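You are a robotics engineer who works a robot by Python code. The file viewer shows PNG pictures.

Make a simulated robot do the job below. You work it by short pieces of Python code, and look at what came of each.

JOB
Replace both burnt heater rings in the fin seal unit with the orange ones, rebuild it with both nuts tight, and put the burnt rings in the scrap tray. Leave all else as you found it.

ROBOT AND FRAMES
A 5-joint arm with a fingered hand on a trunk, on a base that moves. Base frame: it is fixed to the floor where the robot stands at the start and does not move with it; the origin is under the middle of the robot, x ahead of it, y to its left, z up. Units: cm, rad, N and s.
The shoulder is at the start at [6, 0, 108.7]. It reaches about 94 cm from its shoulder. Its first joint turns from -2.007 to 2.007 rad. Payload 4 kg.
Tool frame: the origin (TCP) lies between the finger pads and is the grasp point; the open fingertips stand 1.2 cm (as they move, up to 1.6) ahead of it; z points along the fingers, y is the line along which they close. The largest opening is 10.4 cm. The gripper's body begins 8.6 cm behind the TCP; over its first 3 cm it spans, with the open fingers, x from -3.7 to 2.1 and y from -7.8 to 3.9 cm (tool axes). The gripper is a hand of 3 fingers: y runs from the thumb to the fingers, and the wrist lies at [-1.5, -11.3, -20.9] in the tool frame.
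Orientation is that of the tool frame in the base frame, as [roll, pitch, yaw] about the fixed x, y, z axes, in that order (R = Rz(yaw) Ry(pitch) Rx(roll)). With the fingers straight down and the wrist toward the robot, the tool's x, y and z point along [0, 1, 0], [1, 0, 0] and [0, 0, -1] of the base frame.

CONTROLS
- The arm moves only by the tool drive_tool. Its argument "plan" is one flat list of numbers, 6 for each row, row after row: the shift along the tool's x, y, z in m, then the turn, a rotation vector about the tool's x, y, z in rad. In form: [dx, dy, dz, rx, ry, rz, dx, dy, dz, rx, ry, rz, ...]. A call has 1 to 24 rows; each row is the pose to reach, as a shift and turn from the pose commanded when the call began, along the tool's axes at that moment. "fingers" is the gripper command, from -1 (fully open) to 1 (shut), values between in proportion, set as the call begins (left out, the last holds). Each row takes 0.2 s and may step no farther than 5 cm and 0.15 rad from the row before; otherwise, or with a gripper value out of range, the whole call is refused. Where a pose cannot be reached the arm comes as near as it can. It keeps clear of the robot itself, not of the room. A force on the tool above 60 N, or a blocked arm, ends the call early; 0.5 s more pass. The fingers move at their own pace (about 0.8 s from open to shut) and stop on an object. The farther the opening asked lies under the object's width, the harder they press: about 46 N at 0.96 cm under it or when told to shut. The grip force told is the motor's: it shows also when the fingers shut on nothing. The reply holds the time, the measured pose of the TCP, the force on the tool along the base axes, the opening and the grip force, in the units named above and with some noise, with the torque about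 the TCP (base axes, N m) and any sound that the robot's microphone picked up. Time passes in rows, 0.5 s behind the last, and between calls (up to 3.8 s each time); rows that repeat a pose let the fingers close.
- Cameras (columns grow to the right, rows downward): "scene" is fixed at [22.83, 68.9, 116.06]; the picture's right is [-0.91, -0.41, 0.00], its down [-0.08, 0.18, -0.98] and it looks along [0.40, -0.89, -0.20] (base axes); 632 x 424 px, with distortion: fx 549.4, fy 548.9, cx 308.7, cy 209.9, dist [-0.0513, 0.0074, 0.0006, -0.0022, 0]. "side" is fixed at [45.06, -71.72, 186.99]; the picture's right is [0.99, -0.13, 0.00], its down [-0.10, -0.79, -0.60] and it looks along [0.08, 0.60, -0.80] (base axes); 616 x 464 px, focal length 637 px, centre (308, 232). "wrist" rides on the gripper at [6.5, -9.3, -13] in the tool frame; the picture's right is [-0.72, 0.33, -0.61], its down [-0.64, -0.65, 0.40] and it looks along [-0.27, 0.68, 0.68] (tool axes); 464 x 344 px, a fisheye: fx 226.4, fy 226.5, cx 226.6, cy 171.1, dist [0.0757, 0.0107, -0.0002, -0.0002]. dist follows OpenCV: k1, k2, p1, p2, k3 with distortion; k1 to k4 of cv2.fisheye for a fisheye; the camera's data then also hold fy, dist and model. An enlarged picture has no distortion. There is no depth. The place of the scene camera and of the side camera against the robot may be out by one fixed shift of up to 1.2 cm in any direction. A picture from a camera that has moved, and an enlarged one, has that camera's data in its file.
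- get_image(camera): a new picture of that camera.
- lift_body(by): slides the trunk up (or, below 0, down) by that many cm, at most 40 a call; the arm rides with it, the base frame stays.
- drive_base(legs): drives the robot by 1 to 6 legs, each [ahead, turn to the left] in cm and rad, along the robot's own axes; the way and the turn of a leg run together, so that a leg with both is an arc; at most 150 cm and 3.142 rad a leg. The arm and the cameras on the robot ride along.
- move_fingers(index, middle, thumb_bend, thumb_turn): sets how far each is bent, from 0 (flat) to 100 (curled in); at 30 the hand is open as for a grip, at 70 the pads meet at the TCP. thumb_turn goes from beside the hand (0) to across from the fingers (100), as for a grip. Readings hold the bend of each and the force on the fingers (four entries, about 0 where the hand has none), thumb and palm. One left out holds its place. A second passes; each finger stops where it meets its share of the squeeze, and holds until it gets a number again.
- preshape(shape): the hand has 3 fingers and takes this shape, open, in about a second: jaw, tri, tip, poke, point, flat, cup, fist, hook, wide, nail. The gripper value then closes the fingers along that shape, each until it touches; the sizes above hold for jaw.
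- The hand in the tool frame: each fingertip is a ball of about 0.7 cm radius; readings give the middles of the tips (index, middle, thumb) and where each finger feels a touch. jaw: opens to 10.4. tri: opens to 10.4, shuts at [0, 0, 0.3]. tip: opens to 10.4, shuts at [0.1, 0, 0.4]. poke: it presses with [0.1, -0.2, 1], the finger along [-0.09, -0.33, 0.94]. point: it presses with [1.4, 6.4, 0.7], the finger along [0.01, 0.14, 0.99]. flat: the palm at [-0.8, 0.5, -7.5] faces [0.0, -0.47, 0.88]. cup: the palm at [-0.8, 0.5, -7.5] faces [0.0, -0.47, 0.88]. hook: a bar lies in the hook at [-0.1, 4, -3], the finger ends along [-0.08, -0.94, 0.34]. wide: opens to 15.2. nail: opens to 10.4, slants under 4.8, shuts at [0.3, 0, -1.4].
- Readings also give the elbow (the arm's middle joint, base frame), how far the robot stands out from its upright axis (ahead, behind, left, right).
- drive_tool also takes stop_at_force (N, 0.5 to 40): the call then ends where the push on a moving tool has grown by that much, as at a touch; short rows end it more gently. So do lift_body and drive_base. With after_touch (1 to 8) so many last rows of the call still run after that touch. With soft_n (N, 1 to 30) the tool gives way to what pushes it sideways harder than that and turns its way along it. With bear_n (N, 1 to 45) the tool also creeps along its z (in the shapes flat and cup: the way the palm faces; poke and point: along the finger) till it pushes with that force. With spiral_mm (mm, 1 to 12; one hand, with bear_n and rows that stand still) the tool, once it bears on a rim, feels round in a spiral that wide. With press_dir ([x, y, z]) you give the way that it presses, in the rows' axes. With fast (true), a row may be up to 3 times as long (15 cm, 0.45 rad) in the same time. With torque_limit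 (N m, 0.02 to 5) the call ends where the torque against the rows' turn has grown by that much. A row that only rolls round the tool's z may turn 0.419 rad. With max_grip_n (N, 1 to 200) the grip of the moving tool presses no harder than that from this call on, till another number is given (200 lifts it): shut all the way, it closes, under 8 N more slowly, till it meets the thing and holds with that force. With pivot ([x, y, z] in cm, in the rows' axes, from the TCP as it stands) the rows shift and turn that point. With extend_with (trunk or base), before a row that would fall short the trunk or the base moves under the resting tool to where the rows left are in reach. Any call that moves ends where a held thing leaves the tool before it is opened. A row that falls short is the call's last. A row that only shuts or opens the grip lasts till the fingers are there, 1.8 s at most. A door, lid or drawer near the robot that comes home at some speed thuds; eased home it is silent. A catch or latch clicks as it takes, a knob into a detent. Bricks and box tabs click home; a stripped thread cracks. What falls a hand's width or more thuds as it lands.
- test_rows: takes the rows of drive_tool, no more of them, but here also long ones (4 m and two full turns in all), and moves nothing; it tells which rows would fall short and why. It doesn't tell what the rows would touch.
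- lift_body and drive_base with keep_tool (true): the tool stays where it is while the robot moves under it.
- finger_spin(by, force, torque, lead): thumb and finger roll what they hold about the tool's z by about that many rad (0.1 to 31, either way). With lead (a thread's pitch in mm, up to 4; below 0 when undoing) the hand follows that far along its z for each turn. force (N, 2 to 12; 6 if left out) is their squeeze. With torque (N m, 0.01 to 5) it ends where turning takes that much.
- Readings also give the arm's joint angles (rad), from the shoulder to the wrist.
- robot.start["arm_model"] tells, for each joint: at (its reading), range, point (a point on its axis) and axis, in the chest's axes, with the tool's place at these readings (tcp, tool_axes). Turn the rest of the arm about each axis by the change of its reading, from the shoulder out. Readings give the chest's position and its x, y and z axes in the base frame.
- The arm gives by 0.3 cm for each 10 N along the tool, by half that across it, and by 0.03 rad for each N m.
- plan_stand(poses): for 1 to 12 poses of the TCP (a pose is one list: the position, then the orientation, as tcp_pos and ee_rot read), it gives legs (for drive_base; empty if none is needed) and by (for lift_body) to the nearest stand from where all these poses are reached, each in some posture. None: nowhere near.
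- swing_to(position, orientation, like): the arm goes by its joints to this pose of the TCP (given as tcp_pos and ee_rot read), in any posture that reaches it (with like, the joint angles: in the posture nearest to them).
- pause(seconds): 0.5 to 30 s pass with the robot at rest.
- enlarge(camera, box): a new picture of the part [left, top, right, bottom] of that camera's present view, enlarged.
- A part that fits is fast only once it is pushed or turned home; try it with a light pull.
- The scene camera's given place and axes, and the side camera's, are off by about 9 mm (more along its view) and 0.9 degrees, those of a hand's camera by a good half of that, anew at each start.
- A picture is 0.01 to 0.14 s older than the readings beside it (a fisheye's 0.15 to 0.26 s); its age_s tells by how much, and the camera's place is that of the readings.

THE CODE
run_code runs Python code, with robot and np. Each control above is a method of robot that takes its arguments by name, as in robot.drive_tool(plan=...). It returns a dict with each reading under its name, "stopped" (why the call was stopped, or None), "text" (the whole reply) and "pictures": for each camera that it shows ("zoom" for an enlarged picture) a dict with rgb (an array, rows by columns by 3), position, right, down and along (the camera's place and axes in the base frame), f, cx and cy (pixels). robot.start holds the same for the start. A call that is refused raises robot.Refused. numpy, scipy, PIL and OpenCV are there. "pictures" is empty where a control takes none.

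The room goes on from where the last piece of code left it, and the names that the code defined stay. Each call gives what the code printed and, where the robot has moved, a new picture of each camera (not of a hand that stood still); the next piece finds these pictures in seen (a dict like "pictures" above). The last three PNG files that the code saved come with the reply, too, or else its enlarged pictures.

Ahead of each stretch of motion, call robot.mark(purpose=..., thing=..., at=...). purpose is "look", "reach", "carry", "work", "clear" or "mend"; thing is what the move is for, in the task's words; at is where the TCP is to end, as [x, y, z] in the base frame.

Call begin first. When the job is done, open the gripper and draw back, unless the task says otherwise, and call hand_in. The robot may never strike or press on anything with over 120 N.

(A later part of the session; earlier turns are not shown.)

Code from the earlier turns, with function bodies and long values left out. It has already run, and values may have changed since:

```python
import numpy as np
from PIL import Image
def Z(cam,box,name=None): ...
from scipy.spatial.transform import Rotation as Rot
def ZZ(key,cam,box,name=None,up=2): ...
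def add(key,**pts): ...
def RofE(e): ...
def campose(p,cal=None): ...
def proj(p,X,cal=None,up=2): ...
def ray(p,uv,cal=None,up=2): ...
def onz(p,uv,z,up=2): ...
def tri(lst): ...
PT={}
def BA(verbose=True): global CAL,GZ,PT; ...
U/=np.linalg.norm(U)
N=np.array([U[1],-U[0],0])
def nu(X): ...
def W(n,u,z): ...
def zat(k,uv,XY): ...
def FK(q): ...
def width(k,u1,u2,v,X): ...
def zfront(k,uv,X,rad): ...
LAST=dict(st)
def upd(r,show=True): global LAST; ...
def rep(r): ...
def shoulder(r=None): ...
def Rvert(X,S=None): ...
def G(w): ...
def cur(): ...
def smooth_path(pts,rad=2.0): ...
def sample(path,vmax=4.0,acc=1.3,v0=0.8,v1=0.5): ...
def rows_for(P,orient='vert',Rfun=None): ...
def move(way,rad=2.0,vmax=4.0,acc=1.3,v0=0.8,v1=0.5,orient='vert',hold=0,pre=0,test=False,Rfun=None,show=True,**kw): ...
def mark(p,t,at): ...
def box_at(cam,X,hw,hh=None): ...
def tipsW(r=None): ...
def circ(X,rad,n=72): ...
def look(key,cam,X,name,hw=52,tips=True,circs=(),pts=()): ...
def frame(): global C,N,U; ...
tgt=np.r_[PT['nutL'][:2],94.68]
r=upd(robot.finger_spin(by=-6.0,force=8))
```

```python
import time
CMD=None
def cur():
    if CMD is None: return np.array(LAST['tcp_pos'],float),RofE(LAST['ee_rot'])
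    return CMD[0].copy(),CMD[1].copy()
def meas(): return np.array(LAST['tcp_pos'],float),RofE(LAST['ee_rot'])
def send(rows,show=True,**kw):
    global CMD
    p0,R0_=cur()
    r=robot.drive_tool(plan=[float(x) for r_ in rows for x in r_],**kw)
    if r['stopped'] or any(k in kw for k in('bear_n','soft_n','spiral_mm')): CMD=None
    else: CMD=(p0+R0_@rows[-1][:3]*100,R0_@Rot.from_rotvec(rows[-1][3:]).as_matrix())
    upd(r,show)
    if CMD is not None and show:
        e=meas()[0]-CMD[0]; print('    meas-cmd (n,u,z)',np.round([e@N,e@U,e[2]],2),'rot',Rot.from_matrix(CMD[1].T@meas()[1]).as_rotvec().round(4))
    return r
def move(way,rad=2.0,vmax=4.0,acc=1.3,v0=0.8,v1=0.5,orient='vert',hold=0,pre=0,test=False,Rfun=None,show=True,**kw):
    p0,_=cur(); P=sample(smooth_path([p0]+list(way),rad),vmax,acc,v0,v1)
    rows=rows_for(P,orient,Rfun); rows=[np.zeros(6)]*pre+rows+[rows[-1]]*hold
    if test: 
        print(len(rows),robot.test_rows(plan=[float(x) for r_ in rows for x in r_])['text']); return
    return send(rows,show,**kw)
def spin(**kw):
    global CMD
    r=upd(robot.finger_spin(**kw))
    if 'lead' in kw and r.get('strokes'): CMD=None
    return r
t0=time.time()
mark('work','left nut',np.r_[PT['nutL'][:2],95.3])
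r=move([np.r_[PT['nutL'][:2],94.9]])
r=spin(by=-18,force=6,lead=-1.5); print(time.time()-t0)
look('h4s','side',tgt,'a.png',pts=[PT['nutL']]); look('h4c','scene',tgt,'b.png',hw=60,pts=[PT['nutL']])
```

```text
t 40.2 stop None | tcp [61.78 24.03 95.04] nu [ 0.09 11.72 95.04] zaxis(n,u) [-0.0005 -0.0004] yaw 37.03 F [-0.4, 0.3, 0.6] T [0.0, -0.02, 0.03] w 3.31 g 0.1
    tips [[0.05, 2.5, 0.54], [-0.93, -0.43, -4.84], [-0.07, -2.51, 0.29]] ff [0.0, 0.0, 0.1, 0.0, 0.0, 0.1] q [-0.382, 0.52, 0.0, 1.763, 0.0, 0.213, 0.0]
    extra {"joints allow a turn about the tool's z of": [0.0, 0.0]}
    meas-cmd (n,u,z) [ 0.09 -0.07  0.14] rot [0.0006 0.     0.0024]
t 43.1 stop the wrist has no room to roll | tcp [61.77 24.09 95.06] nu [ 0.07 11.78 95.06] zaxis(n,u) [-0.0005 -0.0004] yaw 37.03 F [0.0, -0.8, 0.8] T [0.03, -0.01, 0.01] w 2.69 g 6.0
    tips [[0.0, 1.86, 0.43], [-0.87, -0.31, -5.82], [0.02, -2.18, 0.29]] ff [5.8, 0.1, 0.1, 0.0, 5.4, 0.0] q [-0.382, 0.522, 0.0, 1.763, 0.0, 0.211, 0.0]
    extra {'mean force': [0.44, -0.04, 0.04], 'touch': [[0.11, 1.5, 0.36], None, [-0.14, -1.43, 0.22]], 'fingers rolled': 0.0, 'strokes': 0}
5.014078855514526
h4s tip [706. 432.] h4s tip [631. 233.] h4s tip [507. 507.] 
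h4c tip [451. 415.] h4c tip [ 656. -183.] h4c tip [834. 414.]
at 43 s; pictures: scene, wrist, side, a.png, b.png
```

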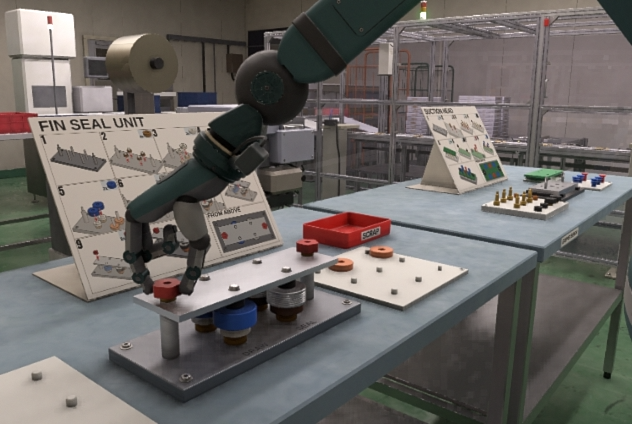

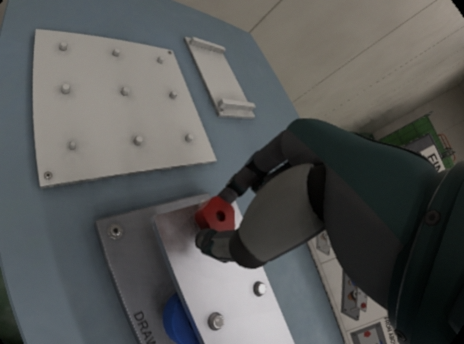

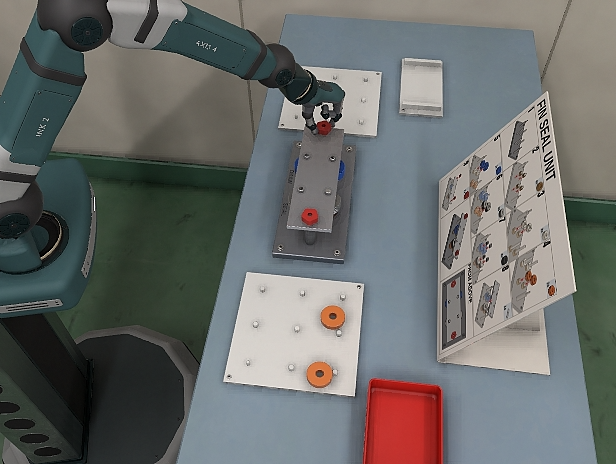

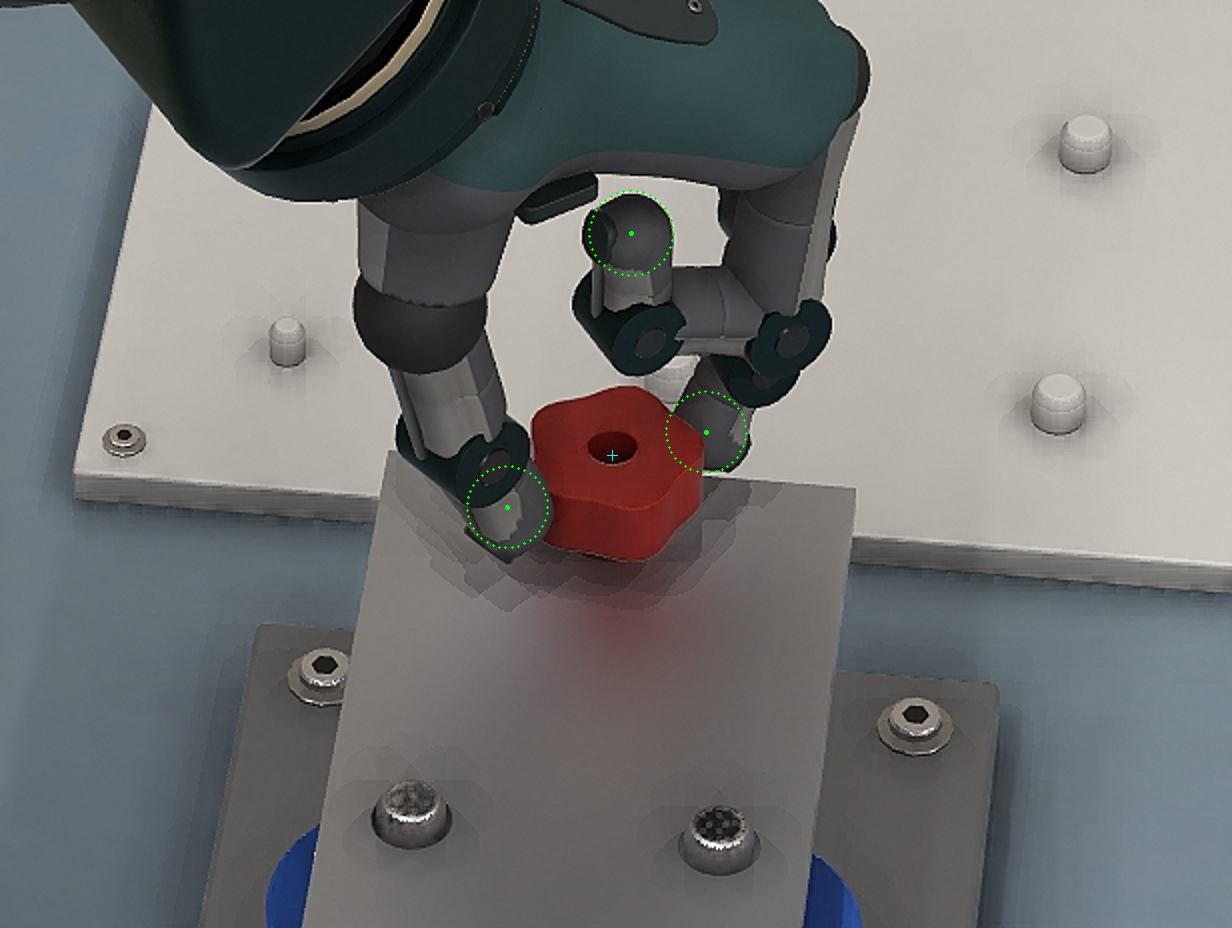

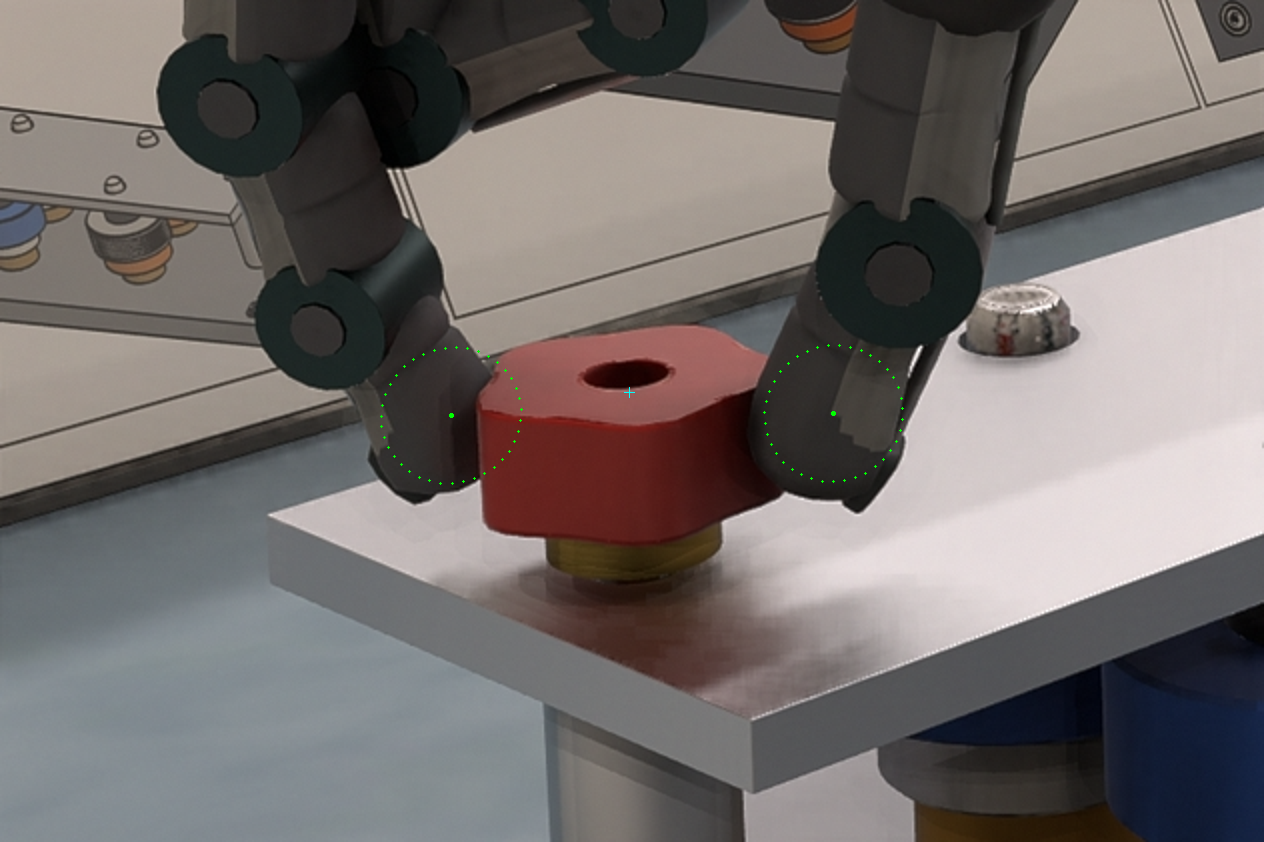

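```python
CMD=(np.array([61.76,24.06,94.99]),CMD[1])
def nut_top(XY,zguess,name=None):
    X=np.r_[XY[:2],zguess]; p=ZZ('tmp','scene',box_at('scene',np.r_[XY[:2],95.2],52))
    im=p['rgb'].astype(float); uv=proj(p,X,up=1); sc=np.linalg.norm(proj(p,X+[0,0,1],up=1)-uv)
    red=((im[...,0]>1.6*im[...,1])&(im[...,0]>105)).astype(np.uint8)
    from scipy import ndimage as ni
    holes=ni.binary_fill_holes(ni.binary_closing(red,iterations=1))&(im[...,0]<85)
    lab,n=ni.label(holes); best=None
    for i in range(1,n+1):
        ys,xs=np.nonzero(lab==i)
        if len(ys)<0.06*sc*sc: continue
        c=np.array([xs.mean()+.5,ys.mean()+.5]); dd=np.linalg.norm(c-uv)
        if best is None or dd<best[0]: best=(dd,c)
    if name: Image.fromarray(p['rgb']).save(name)
    if best is None: return None
    Xz=zat('tmp',best[1]*2,XY); return round(Xz[2],3),round(float(np.linalg.norm(Xz[:2]-XY[:2])),3)
print(nut_top(PT['nutL'],95.15),nut_top(PT['nutR'],94.95))
mark('work','left nut',np.r_[PT['nutL'][:2],95.0])
r=spin(by=-6.3,force=6)
print(nut_top(PT['nutL'],95.3,'a.png'))
```

```text
(np.float64(95.151), 0.013) (np.float64(94.949), 0.004)
t 67.5 stop None | tcp [61.72 24.11 95.09] nu [ 0.01 11.79 95.09] zaxis(n,u) [-0.0005 -0.0004] yaw 37.03 F [-0.2, -0.3, -0.5] T [0.01, -0.02, 0.01] w 3.42 g 0.0
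    tips [[0.03, 2.44, 0.39], [-1.0, -0.28, -5.1], [0.12, -2.63, 0.23]] ff [0.1, 0.0, 0.0, 0.0, 0.0, 0.0] q [-0.384, 0.52, 0.0, 1.763, 0.0, 0.213, 0.0]
    extra {'fingers rolled': -6.301, 'strokes': 12}
None
at 68 s; pictures: scene, wrist, side, a.png
```

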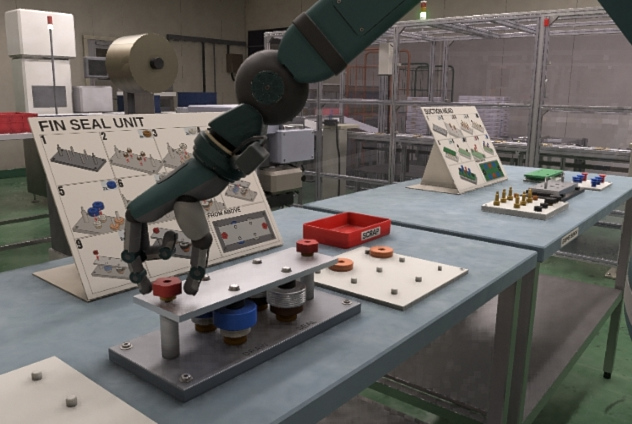

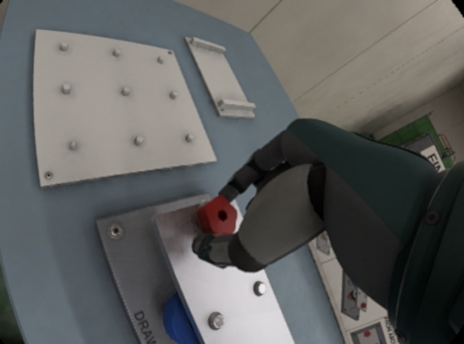

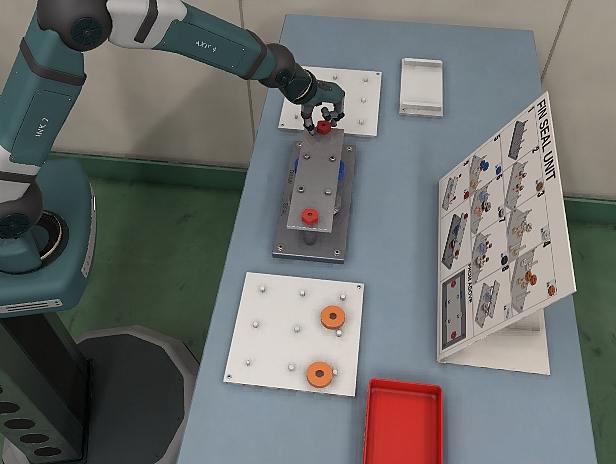

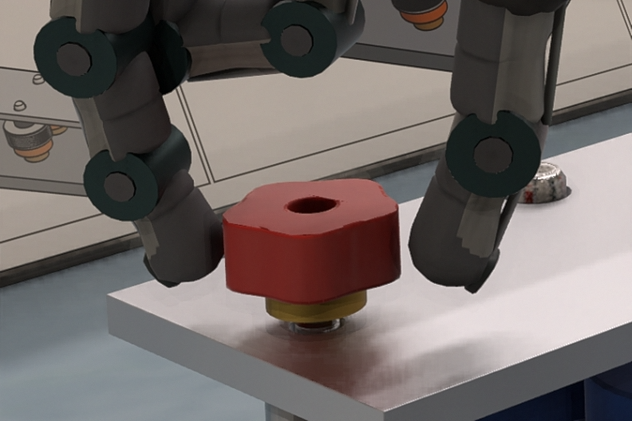

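```python
from scipy import ndimage as ni
def nut_top(XY,zguess,name=None):
    X=np.r_[XY[:2],zguess]; p=ZZ('tmp','scene',box_at('scene',np.r_[XY[:2],95.2],52))
    im=ni.gaussian_filter(p['rgb'][...,0].astype(float),0.8); uv=proj(p,X,up=1); sc=np.linalg.norm(proj(p,X+[0,0,1],up=1)-uv)
    x0,x1,y0,y1=int(uv[0]-0.75*sc),int(uv[0]+0.75*sc),int(uv[1]-0.45*sc),int(uv[1]+0.4*sc)
    roi=im[y0:y1,x0:x1]; th=(np.percentile(roi,70)+np.percentile(roi,3))/2
    lab,n=ni.label(roi<th); best=None
    for i in range(1,n+1):
        ys,xs=np.nonzero(lab==i)
        if len(ys)<0.06*sc*sc or xs.min()==0 or xs.max()==roi.shape[1]-1: continue
        c=np.array([xs.mean()+.5+x0,ys.mean()+.5+y0]); dd=np.linalg.norm(c-uv)
        if best is None or dd<best[0]: best=(dd,c)
    if name: Image.fromarray(p['rgb']).save(name)
    if best is None: return None
    Xz=zat('tmp',best[1]*2,XY); return round(float(Xz[2]),3),round(float(np.linalg.norm(Xz[:2]-XY[:2])),3)
print(nut_top(PT['nutL'],95.3),nut_top(PT['nutR'],94.95))
look('h5c','scene',np.r_[PT['nutL'][:2],94],'b.png',hw=30,tips=False);
```

```text
(95.319, 0.016) (94.95, 0.007)
at 68 s; pictures: b.png
```

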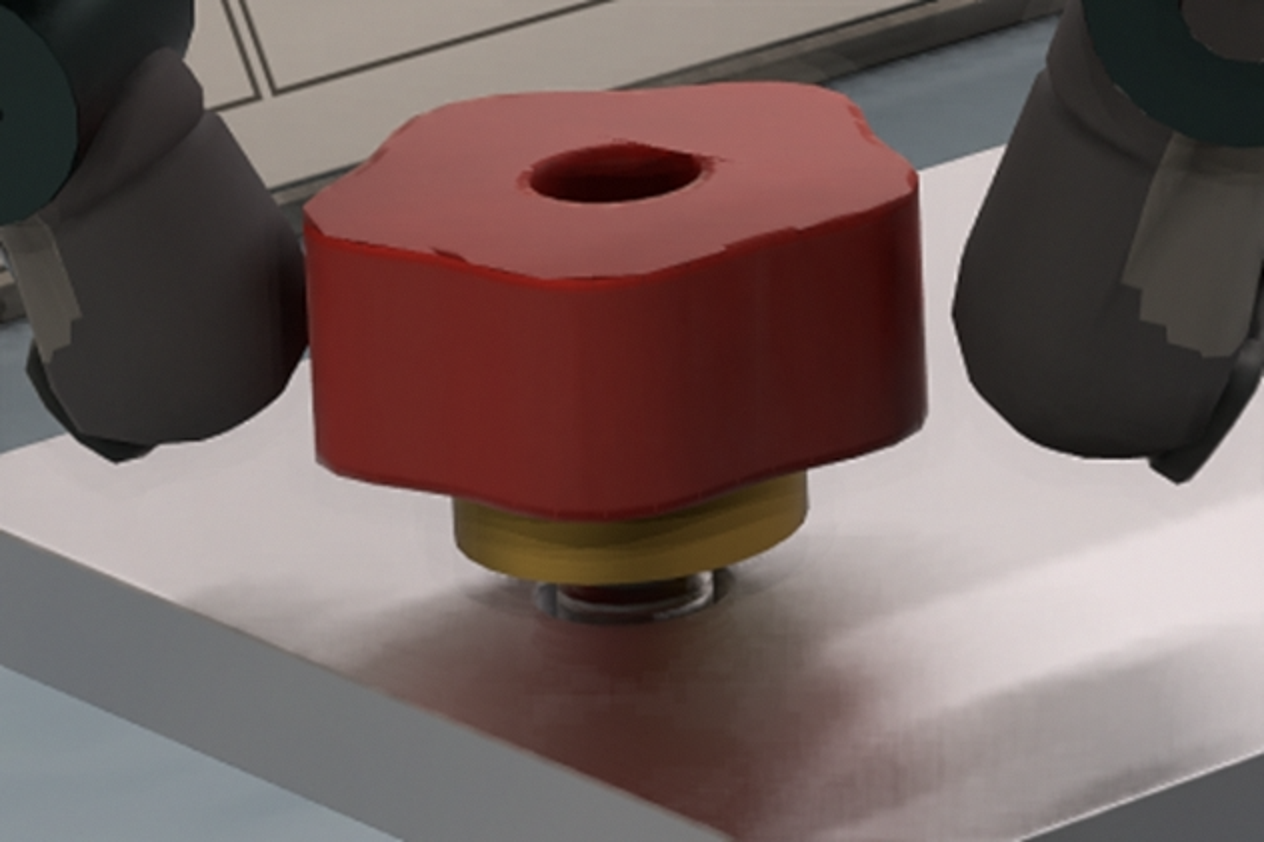

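```python
def undo_loop(XY,z,n,force=6):
    for i in range(n):
        want=z-0.2
        if want-cur()[0][2]>0.25: move([np.r_[cur()[0][:2],want+0.1]],show=False)
        r=robot.finger_spin(by=-6.3,force=force); upd(r,False)
        m=nut_top(XY,z+0.12,'a.png'); print(r['t'],r['stopped'],r['fingers rolled'],r['strokes'],r['tcp_pos'],m)
        if m is None or m[0]-z<0.12 or m[1]>0.06 or r['stopped']: return m
        z=m[0]
    return m
m=undo_loop(PT['nutL'],95.319,3)
```

```text
92.2 None -6.336 11 [61.72, 24.11, 95.09] (95.444, 0.023)
115.5 None -6.283 10 [61.83, 24.2, 95.18] (95.453, 0.013)
at 116 s; pictures: scene, wrist, side, a.png
```

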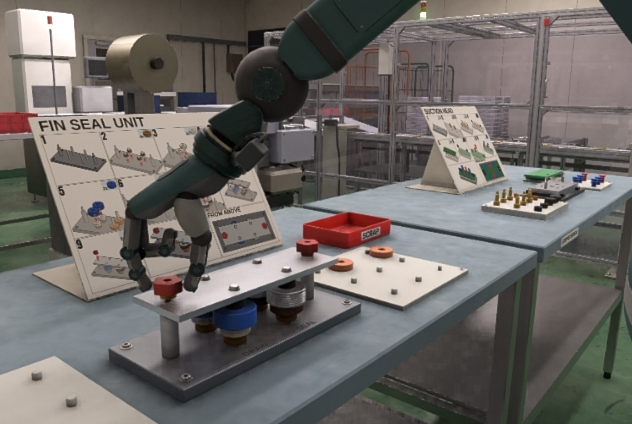

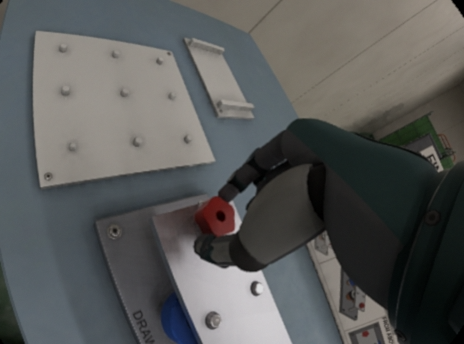

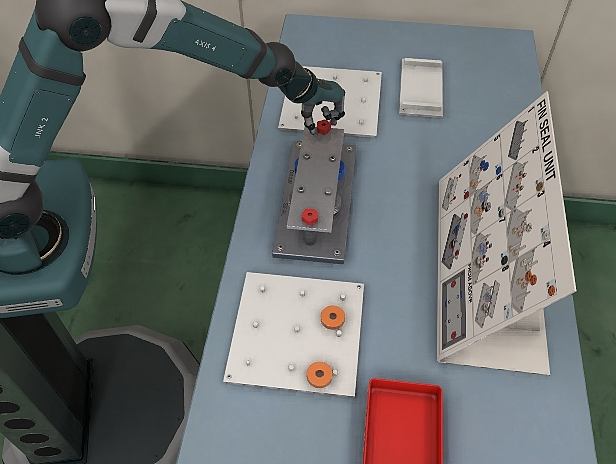

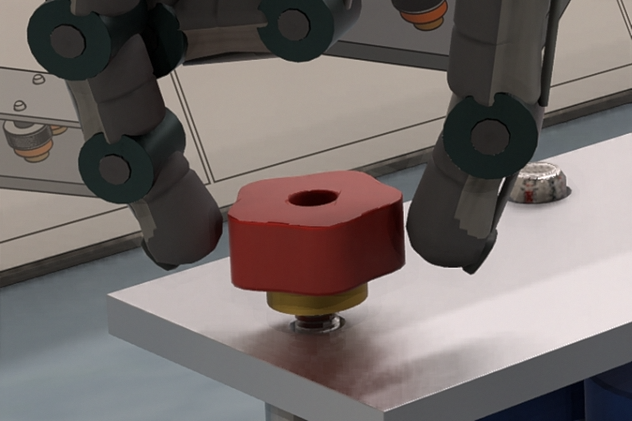

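```python
def grip(g=1,n=3,**kw):
    return send([np.zeros(6)]*n,fingers=g,**kw)
mark('carry','left nut',np.r_[PT['nutL'][:2],97.5])
r=grip(1,1,max_grip_n=9)
print(nut_top(PT['nutL'],95.45))
r=move([cur()[0]+[0,0,2.3]],vmax=0.5,v0=0.3,v1=0.4,stop_at_force=6)
look('h6s','side',cur()[0],'a.png',pts=[PT['nutL']]); look('h6c','scene',cur()[0]-[0,0,1.5],'b.png',hw=52,pts=[PT['nutL']]);
```

```text
t 116.4 stop None | tcp [61.85 24.22 95.19] nu [ 0.11 11.93 95.19] zaxis(n,u) [-0.0005 -0.0004] yaw 37.03 F [0.8, -0.1, 0.8] T [-0.01, -0.03, 0.02] w 2.71 g 8.8
    tips [[0.04, 1.92, 0.42], [-0.88, -0.45, -4.91], [-0.03, -2.07, 0.29]] ff [6.0, 0.1, 0.0, 0.0, 5.5, 0.0] q [-0.382, 0.515, 0.0, 1.761, 0.0, 0.22, 0.0]
    extra {'mean force': [0.12, 0.23, -0.02], 'touch': [[0.09, 1.42, 0.36], None, [-0.19, -1.61, 0.25]], "joints allow a turn about the tool's z of": [0.0, 0.0]}
    meas-cmd (n,u,z) [ 0.04  0.18 -0.15] rot [0.0006 0.     0.0009]
(95.446, 0.026)
t 117.8 stop None | tcp [61.71 24.29 97.63] nu [-0.04 11.96 97.63] zaxis(n,u) [-0.0005 -0.0004] yaw 37.03 F [-0.1, 0.0, -0.3] T [-0.03, 0.0, -0.02] w 2.64 g 9.3
    tips [[0.04, 1.92, 0.42], [-0.84, -0.31, -5.85], [-0.03, -2.07, 0.29]] ff [8.1, 0.0, 0.0, 0.0, 8.1, 0.0] q [-0.386, 0.48, 0.0, 1.742, 0.0, 0.274, 0.002]
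    extra {'touch': [[-0.02, 1.35, 0.43], None, [-0.07, -1.5, 0.32]], "joints allow a turn about the tool's z of": [0.0, 0.0]}
    meas-cmd (n,u,z) [-0.11  0.21 -0.01] rot [0.0006 0.     0.0011]
h6s tip [706. 431.] h6s tip [627. 224.] h6s tip [510. 508.] 
h6c tip [404. 308.] h6c tip [ 648. -390.] h6c tip [845. 303.]
at 118 s; pictures: scene, wrist, side, a.png, b.png
```

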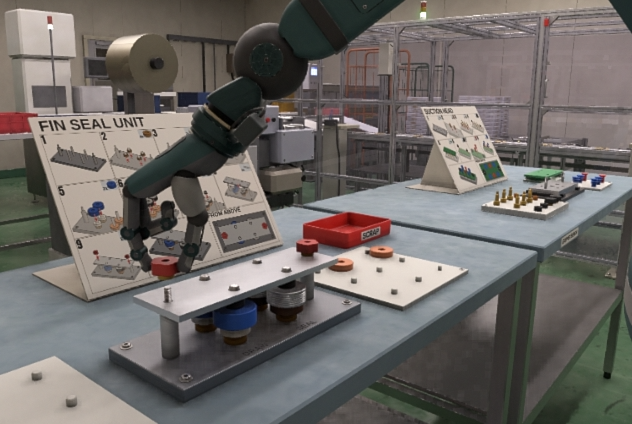

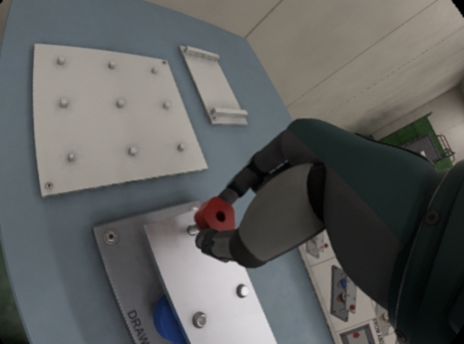

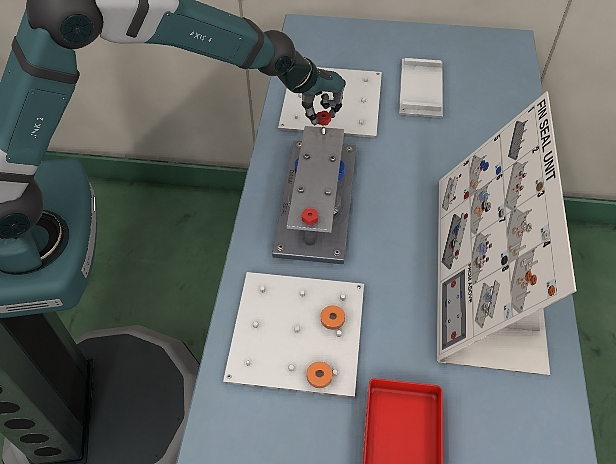

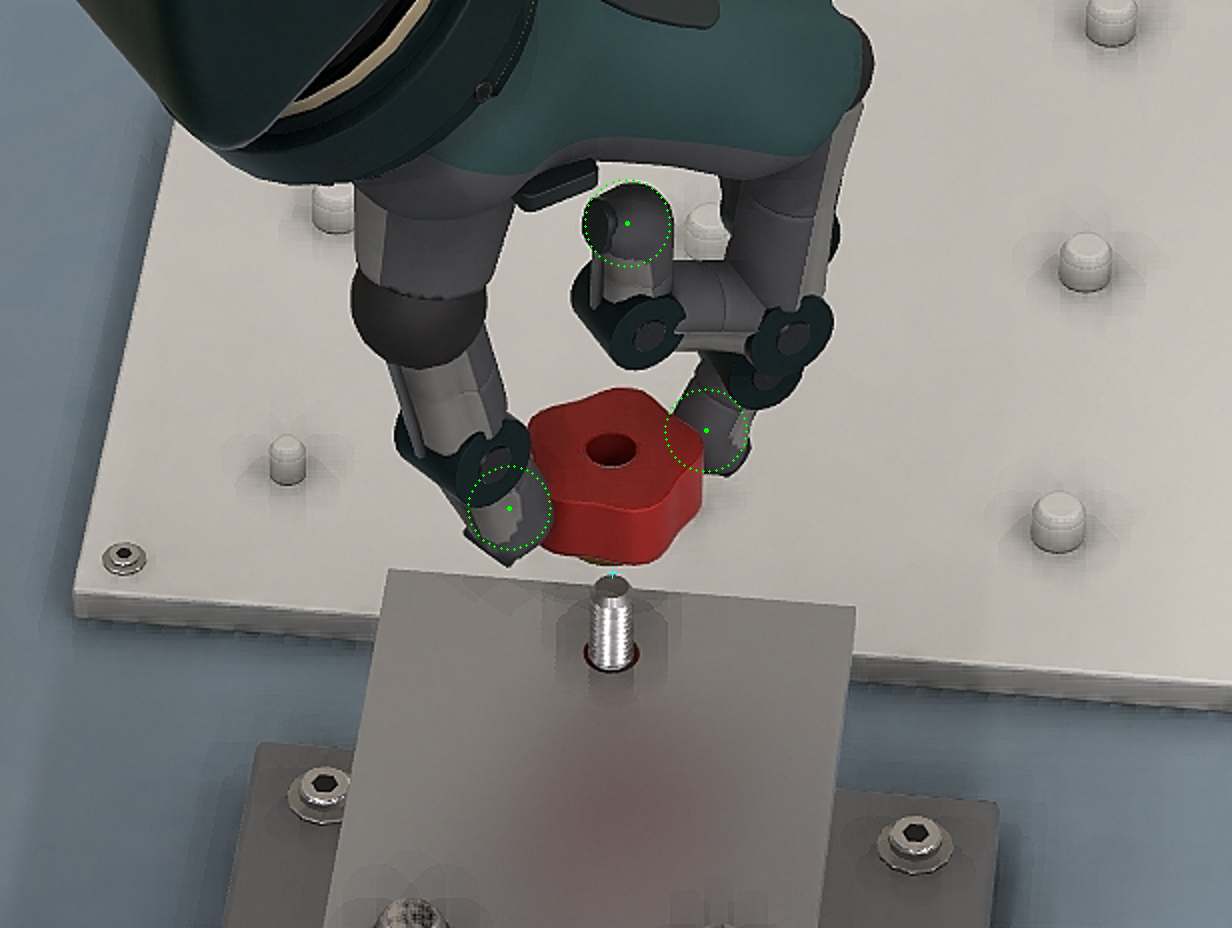

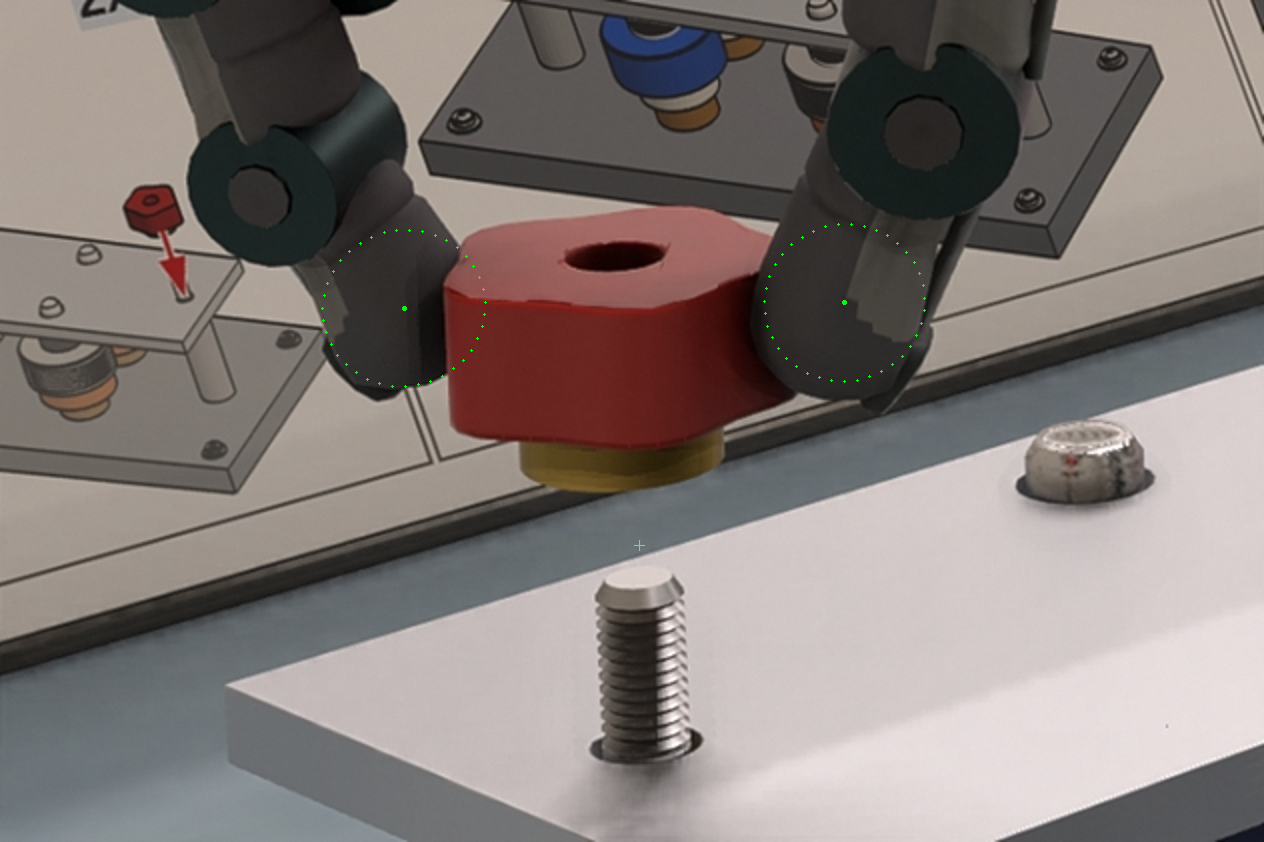

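```python
X,e=tri([('h6s',(611,450)),('h6c',(615,256))]); p,Rm=meas(); print('nut top in tool',Rm.T@(X-p),e)
print('stud top',tri([('h6s',(612,587)),('h6c',(639,577))]))
parkL=W(12.5,12,86.8)
mark('carry','left nut',parkL)
r=move([W(12.5,12,98.5),parkL+[0,0,0.6]],rad=5,vmax=3.5)
r=move([cur()[0]-[0,0,1.0]],vmax=0.2,v0=0.2,v1=0.2,stop_at_force=2.5)
look('h7s','side',cur()[0],'a.png'); look('h7c','scene',cur()[0],'b.png',hw=52);
```

```text
nut top in tool [-0.009492   -0.02303957 -0.09188681] [array([ 0.7, -0.8]), array([1.8, 1.1])]
stud top (array([61.72108418, 24.12431581, 94.64323781]), [array([ 0.4, -0.4]), array([0.9, 0.5])])
t 120.0 stop None | tcp [73.74 21.3  87.54] nu [12.35 12.22 87.54] zaxis(n,u) [-0.0011  0.0029] yaw 31.53 F [1.2, -1.3, 0.3] T [0.04, -0.02, -0.01] w 2.64 g 9.0
    tips [[0.04, 1.92, 0.42], [-0.84, -0.31, -5.85], [-0.03, -2.07, 0.29]] ff [7.9, 0.0, 0.0, 0.0, 8.0, 0.1] q [-0.284, 0.901, 0.0, 1.316, 0.0, 0.276, 0.0]
    extra {'touch': [[0.03, 1.41, 0.37], None, [-0.13, -1.46, 0.31]], "joints allow a turn about the tool's z of": [0.0, 0.0]}
    meas-cmd (n,u,z) [-0.15  0.22  0.14] rot [-0.0006  0.003  -0.0058]
t 121.9 stop stopped in row 6: the force on the tool changed by as much as was asked; the commanded pose now lies on the row's line, as far along as the tool got | tcp [73.84 21.09 86.72] nu [12.5  12.05 86.72] zaxis(n,u) [ 0.0019 -0.    ] yaw 31.41 F [0.9, -0.2, 1.6] T [0.0, -0.01, 0.01] w 2.64 g 8.9
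    tips [[0.04, 1.92, 0.42], [-0.84, -0.31, -5.85], [-0.03, -2.07, 0.29]] ff [8.5, 0.0, 0.1, 0.0, 8.4, 0.1] q [-0.281, 0.922, 0.0, 1.306, 0.0, 0.267, -0.002]
    extra {'touch': [[-0.05, 1.42, 0.39], None, [-0.11, -1.49, 0.31]], "joints allow a turn about the tool's z of": [0.0, 0.0], 'stopped in row 6': "the force on the tool changed by as much as was asked; the commanded pose now lies on the row's line, as far along as the tool got"}
h7s tip [704. 449.] h7s tip [649. 271.] h7s tip [513. 513.] 
h7c tip [456. 447.] h7c tip [ 655. -126.] h7c tip [810. 461.]
at 122 s; pictures: scene, wrist, side, a.png, b.png
```

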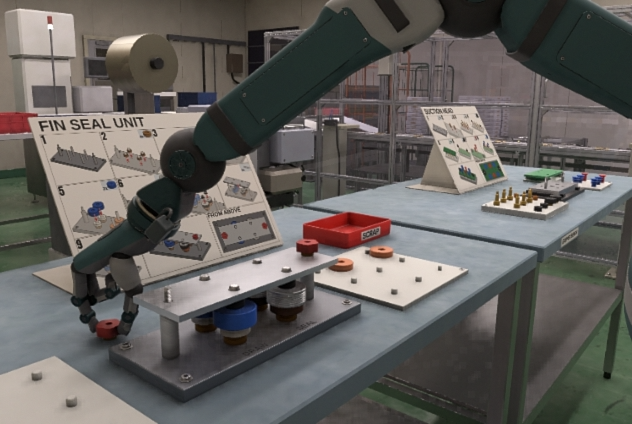

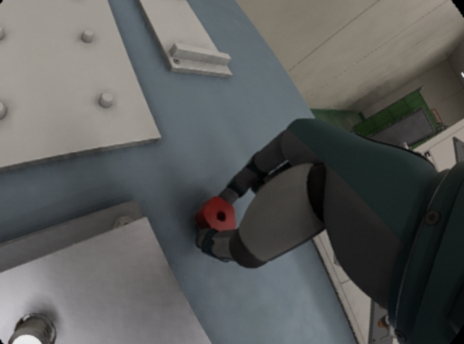

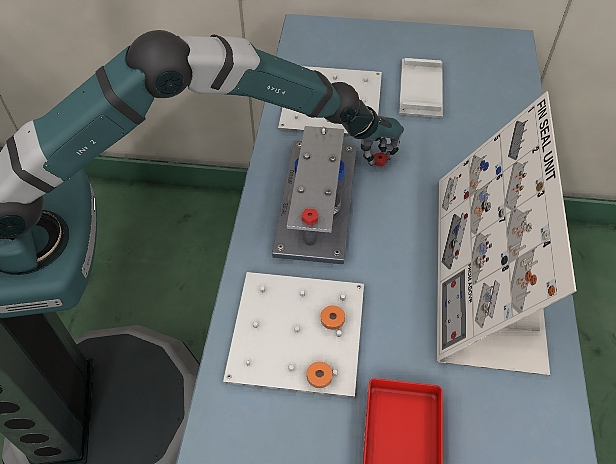

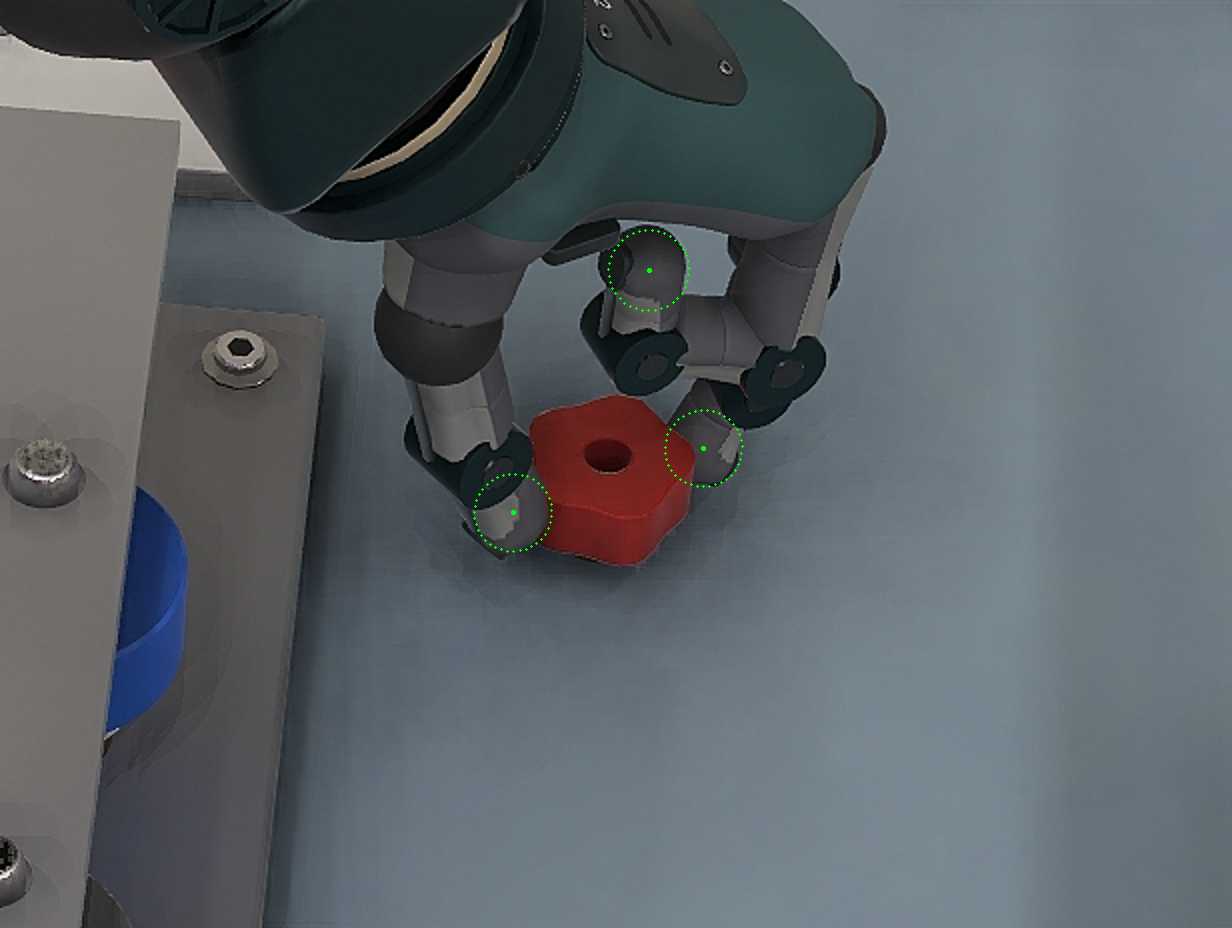

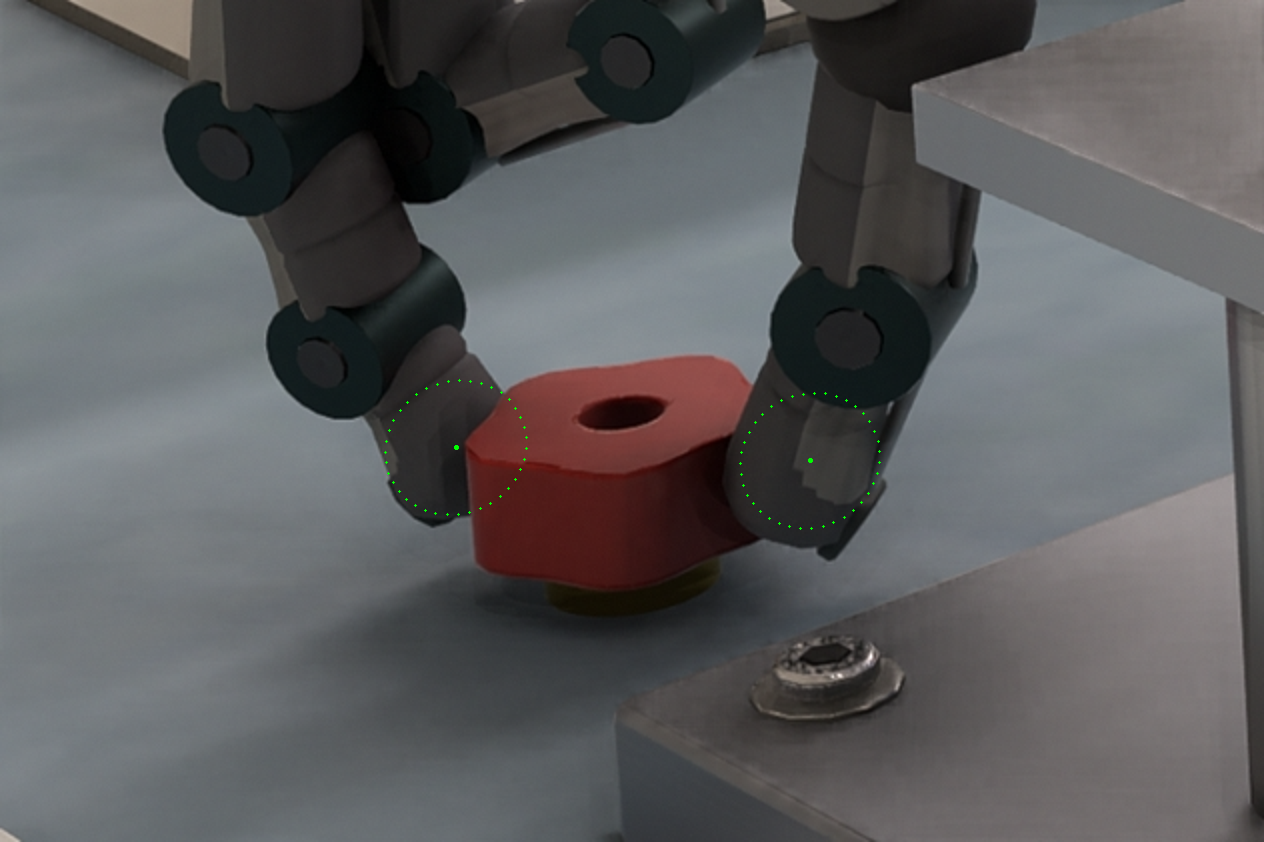

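```python
X,e=tri([('h7s',(607,456)),('h7c',(622,413))]); p,Rm=meas(); print('nut top',X,nu(X),'in tool',Rm.T@(X-p),e)
NUTL_PARK=X
mark('clear','left nut',cur()[0]+[0,0,10])
r=grip(G(4.6),1)
tgt=np.r_[PT['nutR'][:2],94.8]
mark('reach','right nut',tgt)
r=move([cur()[0]+[0,0,12.5],tgt+[0,0,4.6],tgt+[0,0,2.0]],rad=[5,3])
look('h8s','side',cur()[0]-[0,0,1],'a.png',pts=[PT['nutR']]); look('h8c','scene',cur()[0]-[0,0,1],'b.png',hw=52,pts=[PT['nutR']]);
```

```text
nut top [73.72387598 21.21027038 86.88753369] [12.36 12.13 86.89] in tool [ 0.14776072 -0.07762355 -0.16780538] [array([ 0.4, -0.4]), array([0.9, 0.5])]
t 123.3 stop None | tcp [73.86 21.17 86.74] nu [12.5  12.13 86.74] zaxis(n,u) [ 0.0019 -0.    ] yaw 31.41 F [0.2, -0.1, -0.8] T [0.01, 0.0, 0.01] w 4.62 g 0.1
    tips [[0.01, 2.99, 0.31], [-0.93, -0.36, -4.78], [0.01, -3.1, 0.34]] ff [0.0, 0.0, 0.0, 0.0, 0.0, 0.1] q [-0.281, 0.922, 0.0, 1.306, 0.0, 0.267, -0.002]
    extra {'mean force': [0.21, 0.07, 0.44], "joints allow a turn about the tool's z of": [0.0, 0.0]}
    meas-cmd (n,u,z) [-0.    0.08  0.02] rot [0. 0. 0.]
t 126.5 stop None | tcp [55.56  1.33 96.57] nu [  0.04 -11.81  96.57] zaxis(n,u) [-0.0008  0.0008] yaw 14.80 F [0.3, -0.8, -0.7] T [0.02, 0.01, 0.0] w 4.63 g 0.0
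    tips [[0.01, 2.99, 0.31], [-0.93, -0.36, -4.78], [0.01, -3.1, 0.34]] ff [0.0, 0.0, 0.1, 0.1, 0.0, 0.1] q [0.002, 0.229, 0.0, 2.162, 0.0, 0.106, 0.003]
    extra {"joints allow a turn about the tool's z of": [0.0, 0.0]}
    meas-cmd (n,u,z) [ 0.04 -0.02 -0.23] rot [0.0006 0.001  0.0033]
h8s tip [809. 421.] h8s tip [601. 277.] h8s tip [419. 465.] 
h8c tip [396. 352.] h8c tip [691. -59.] h8c tip [869. 414.]
at 127 s; pictures: scene, wrist, side, a.png, b.png
```

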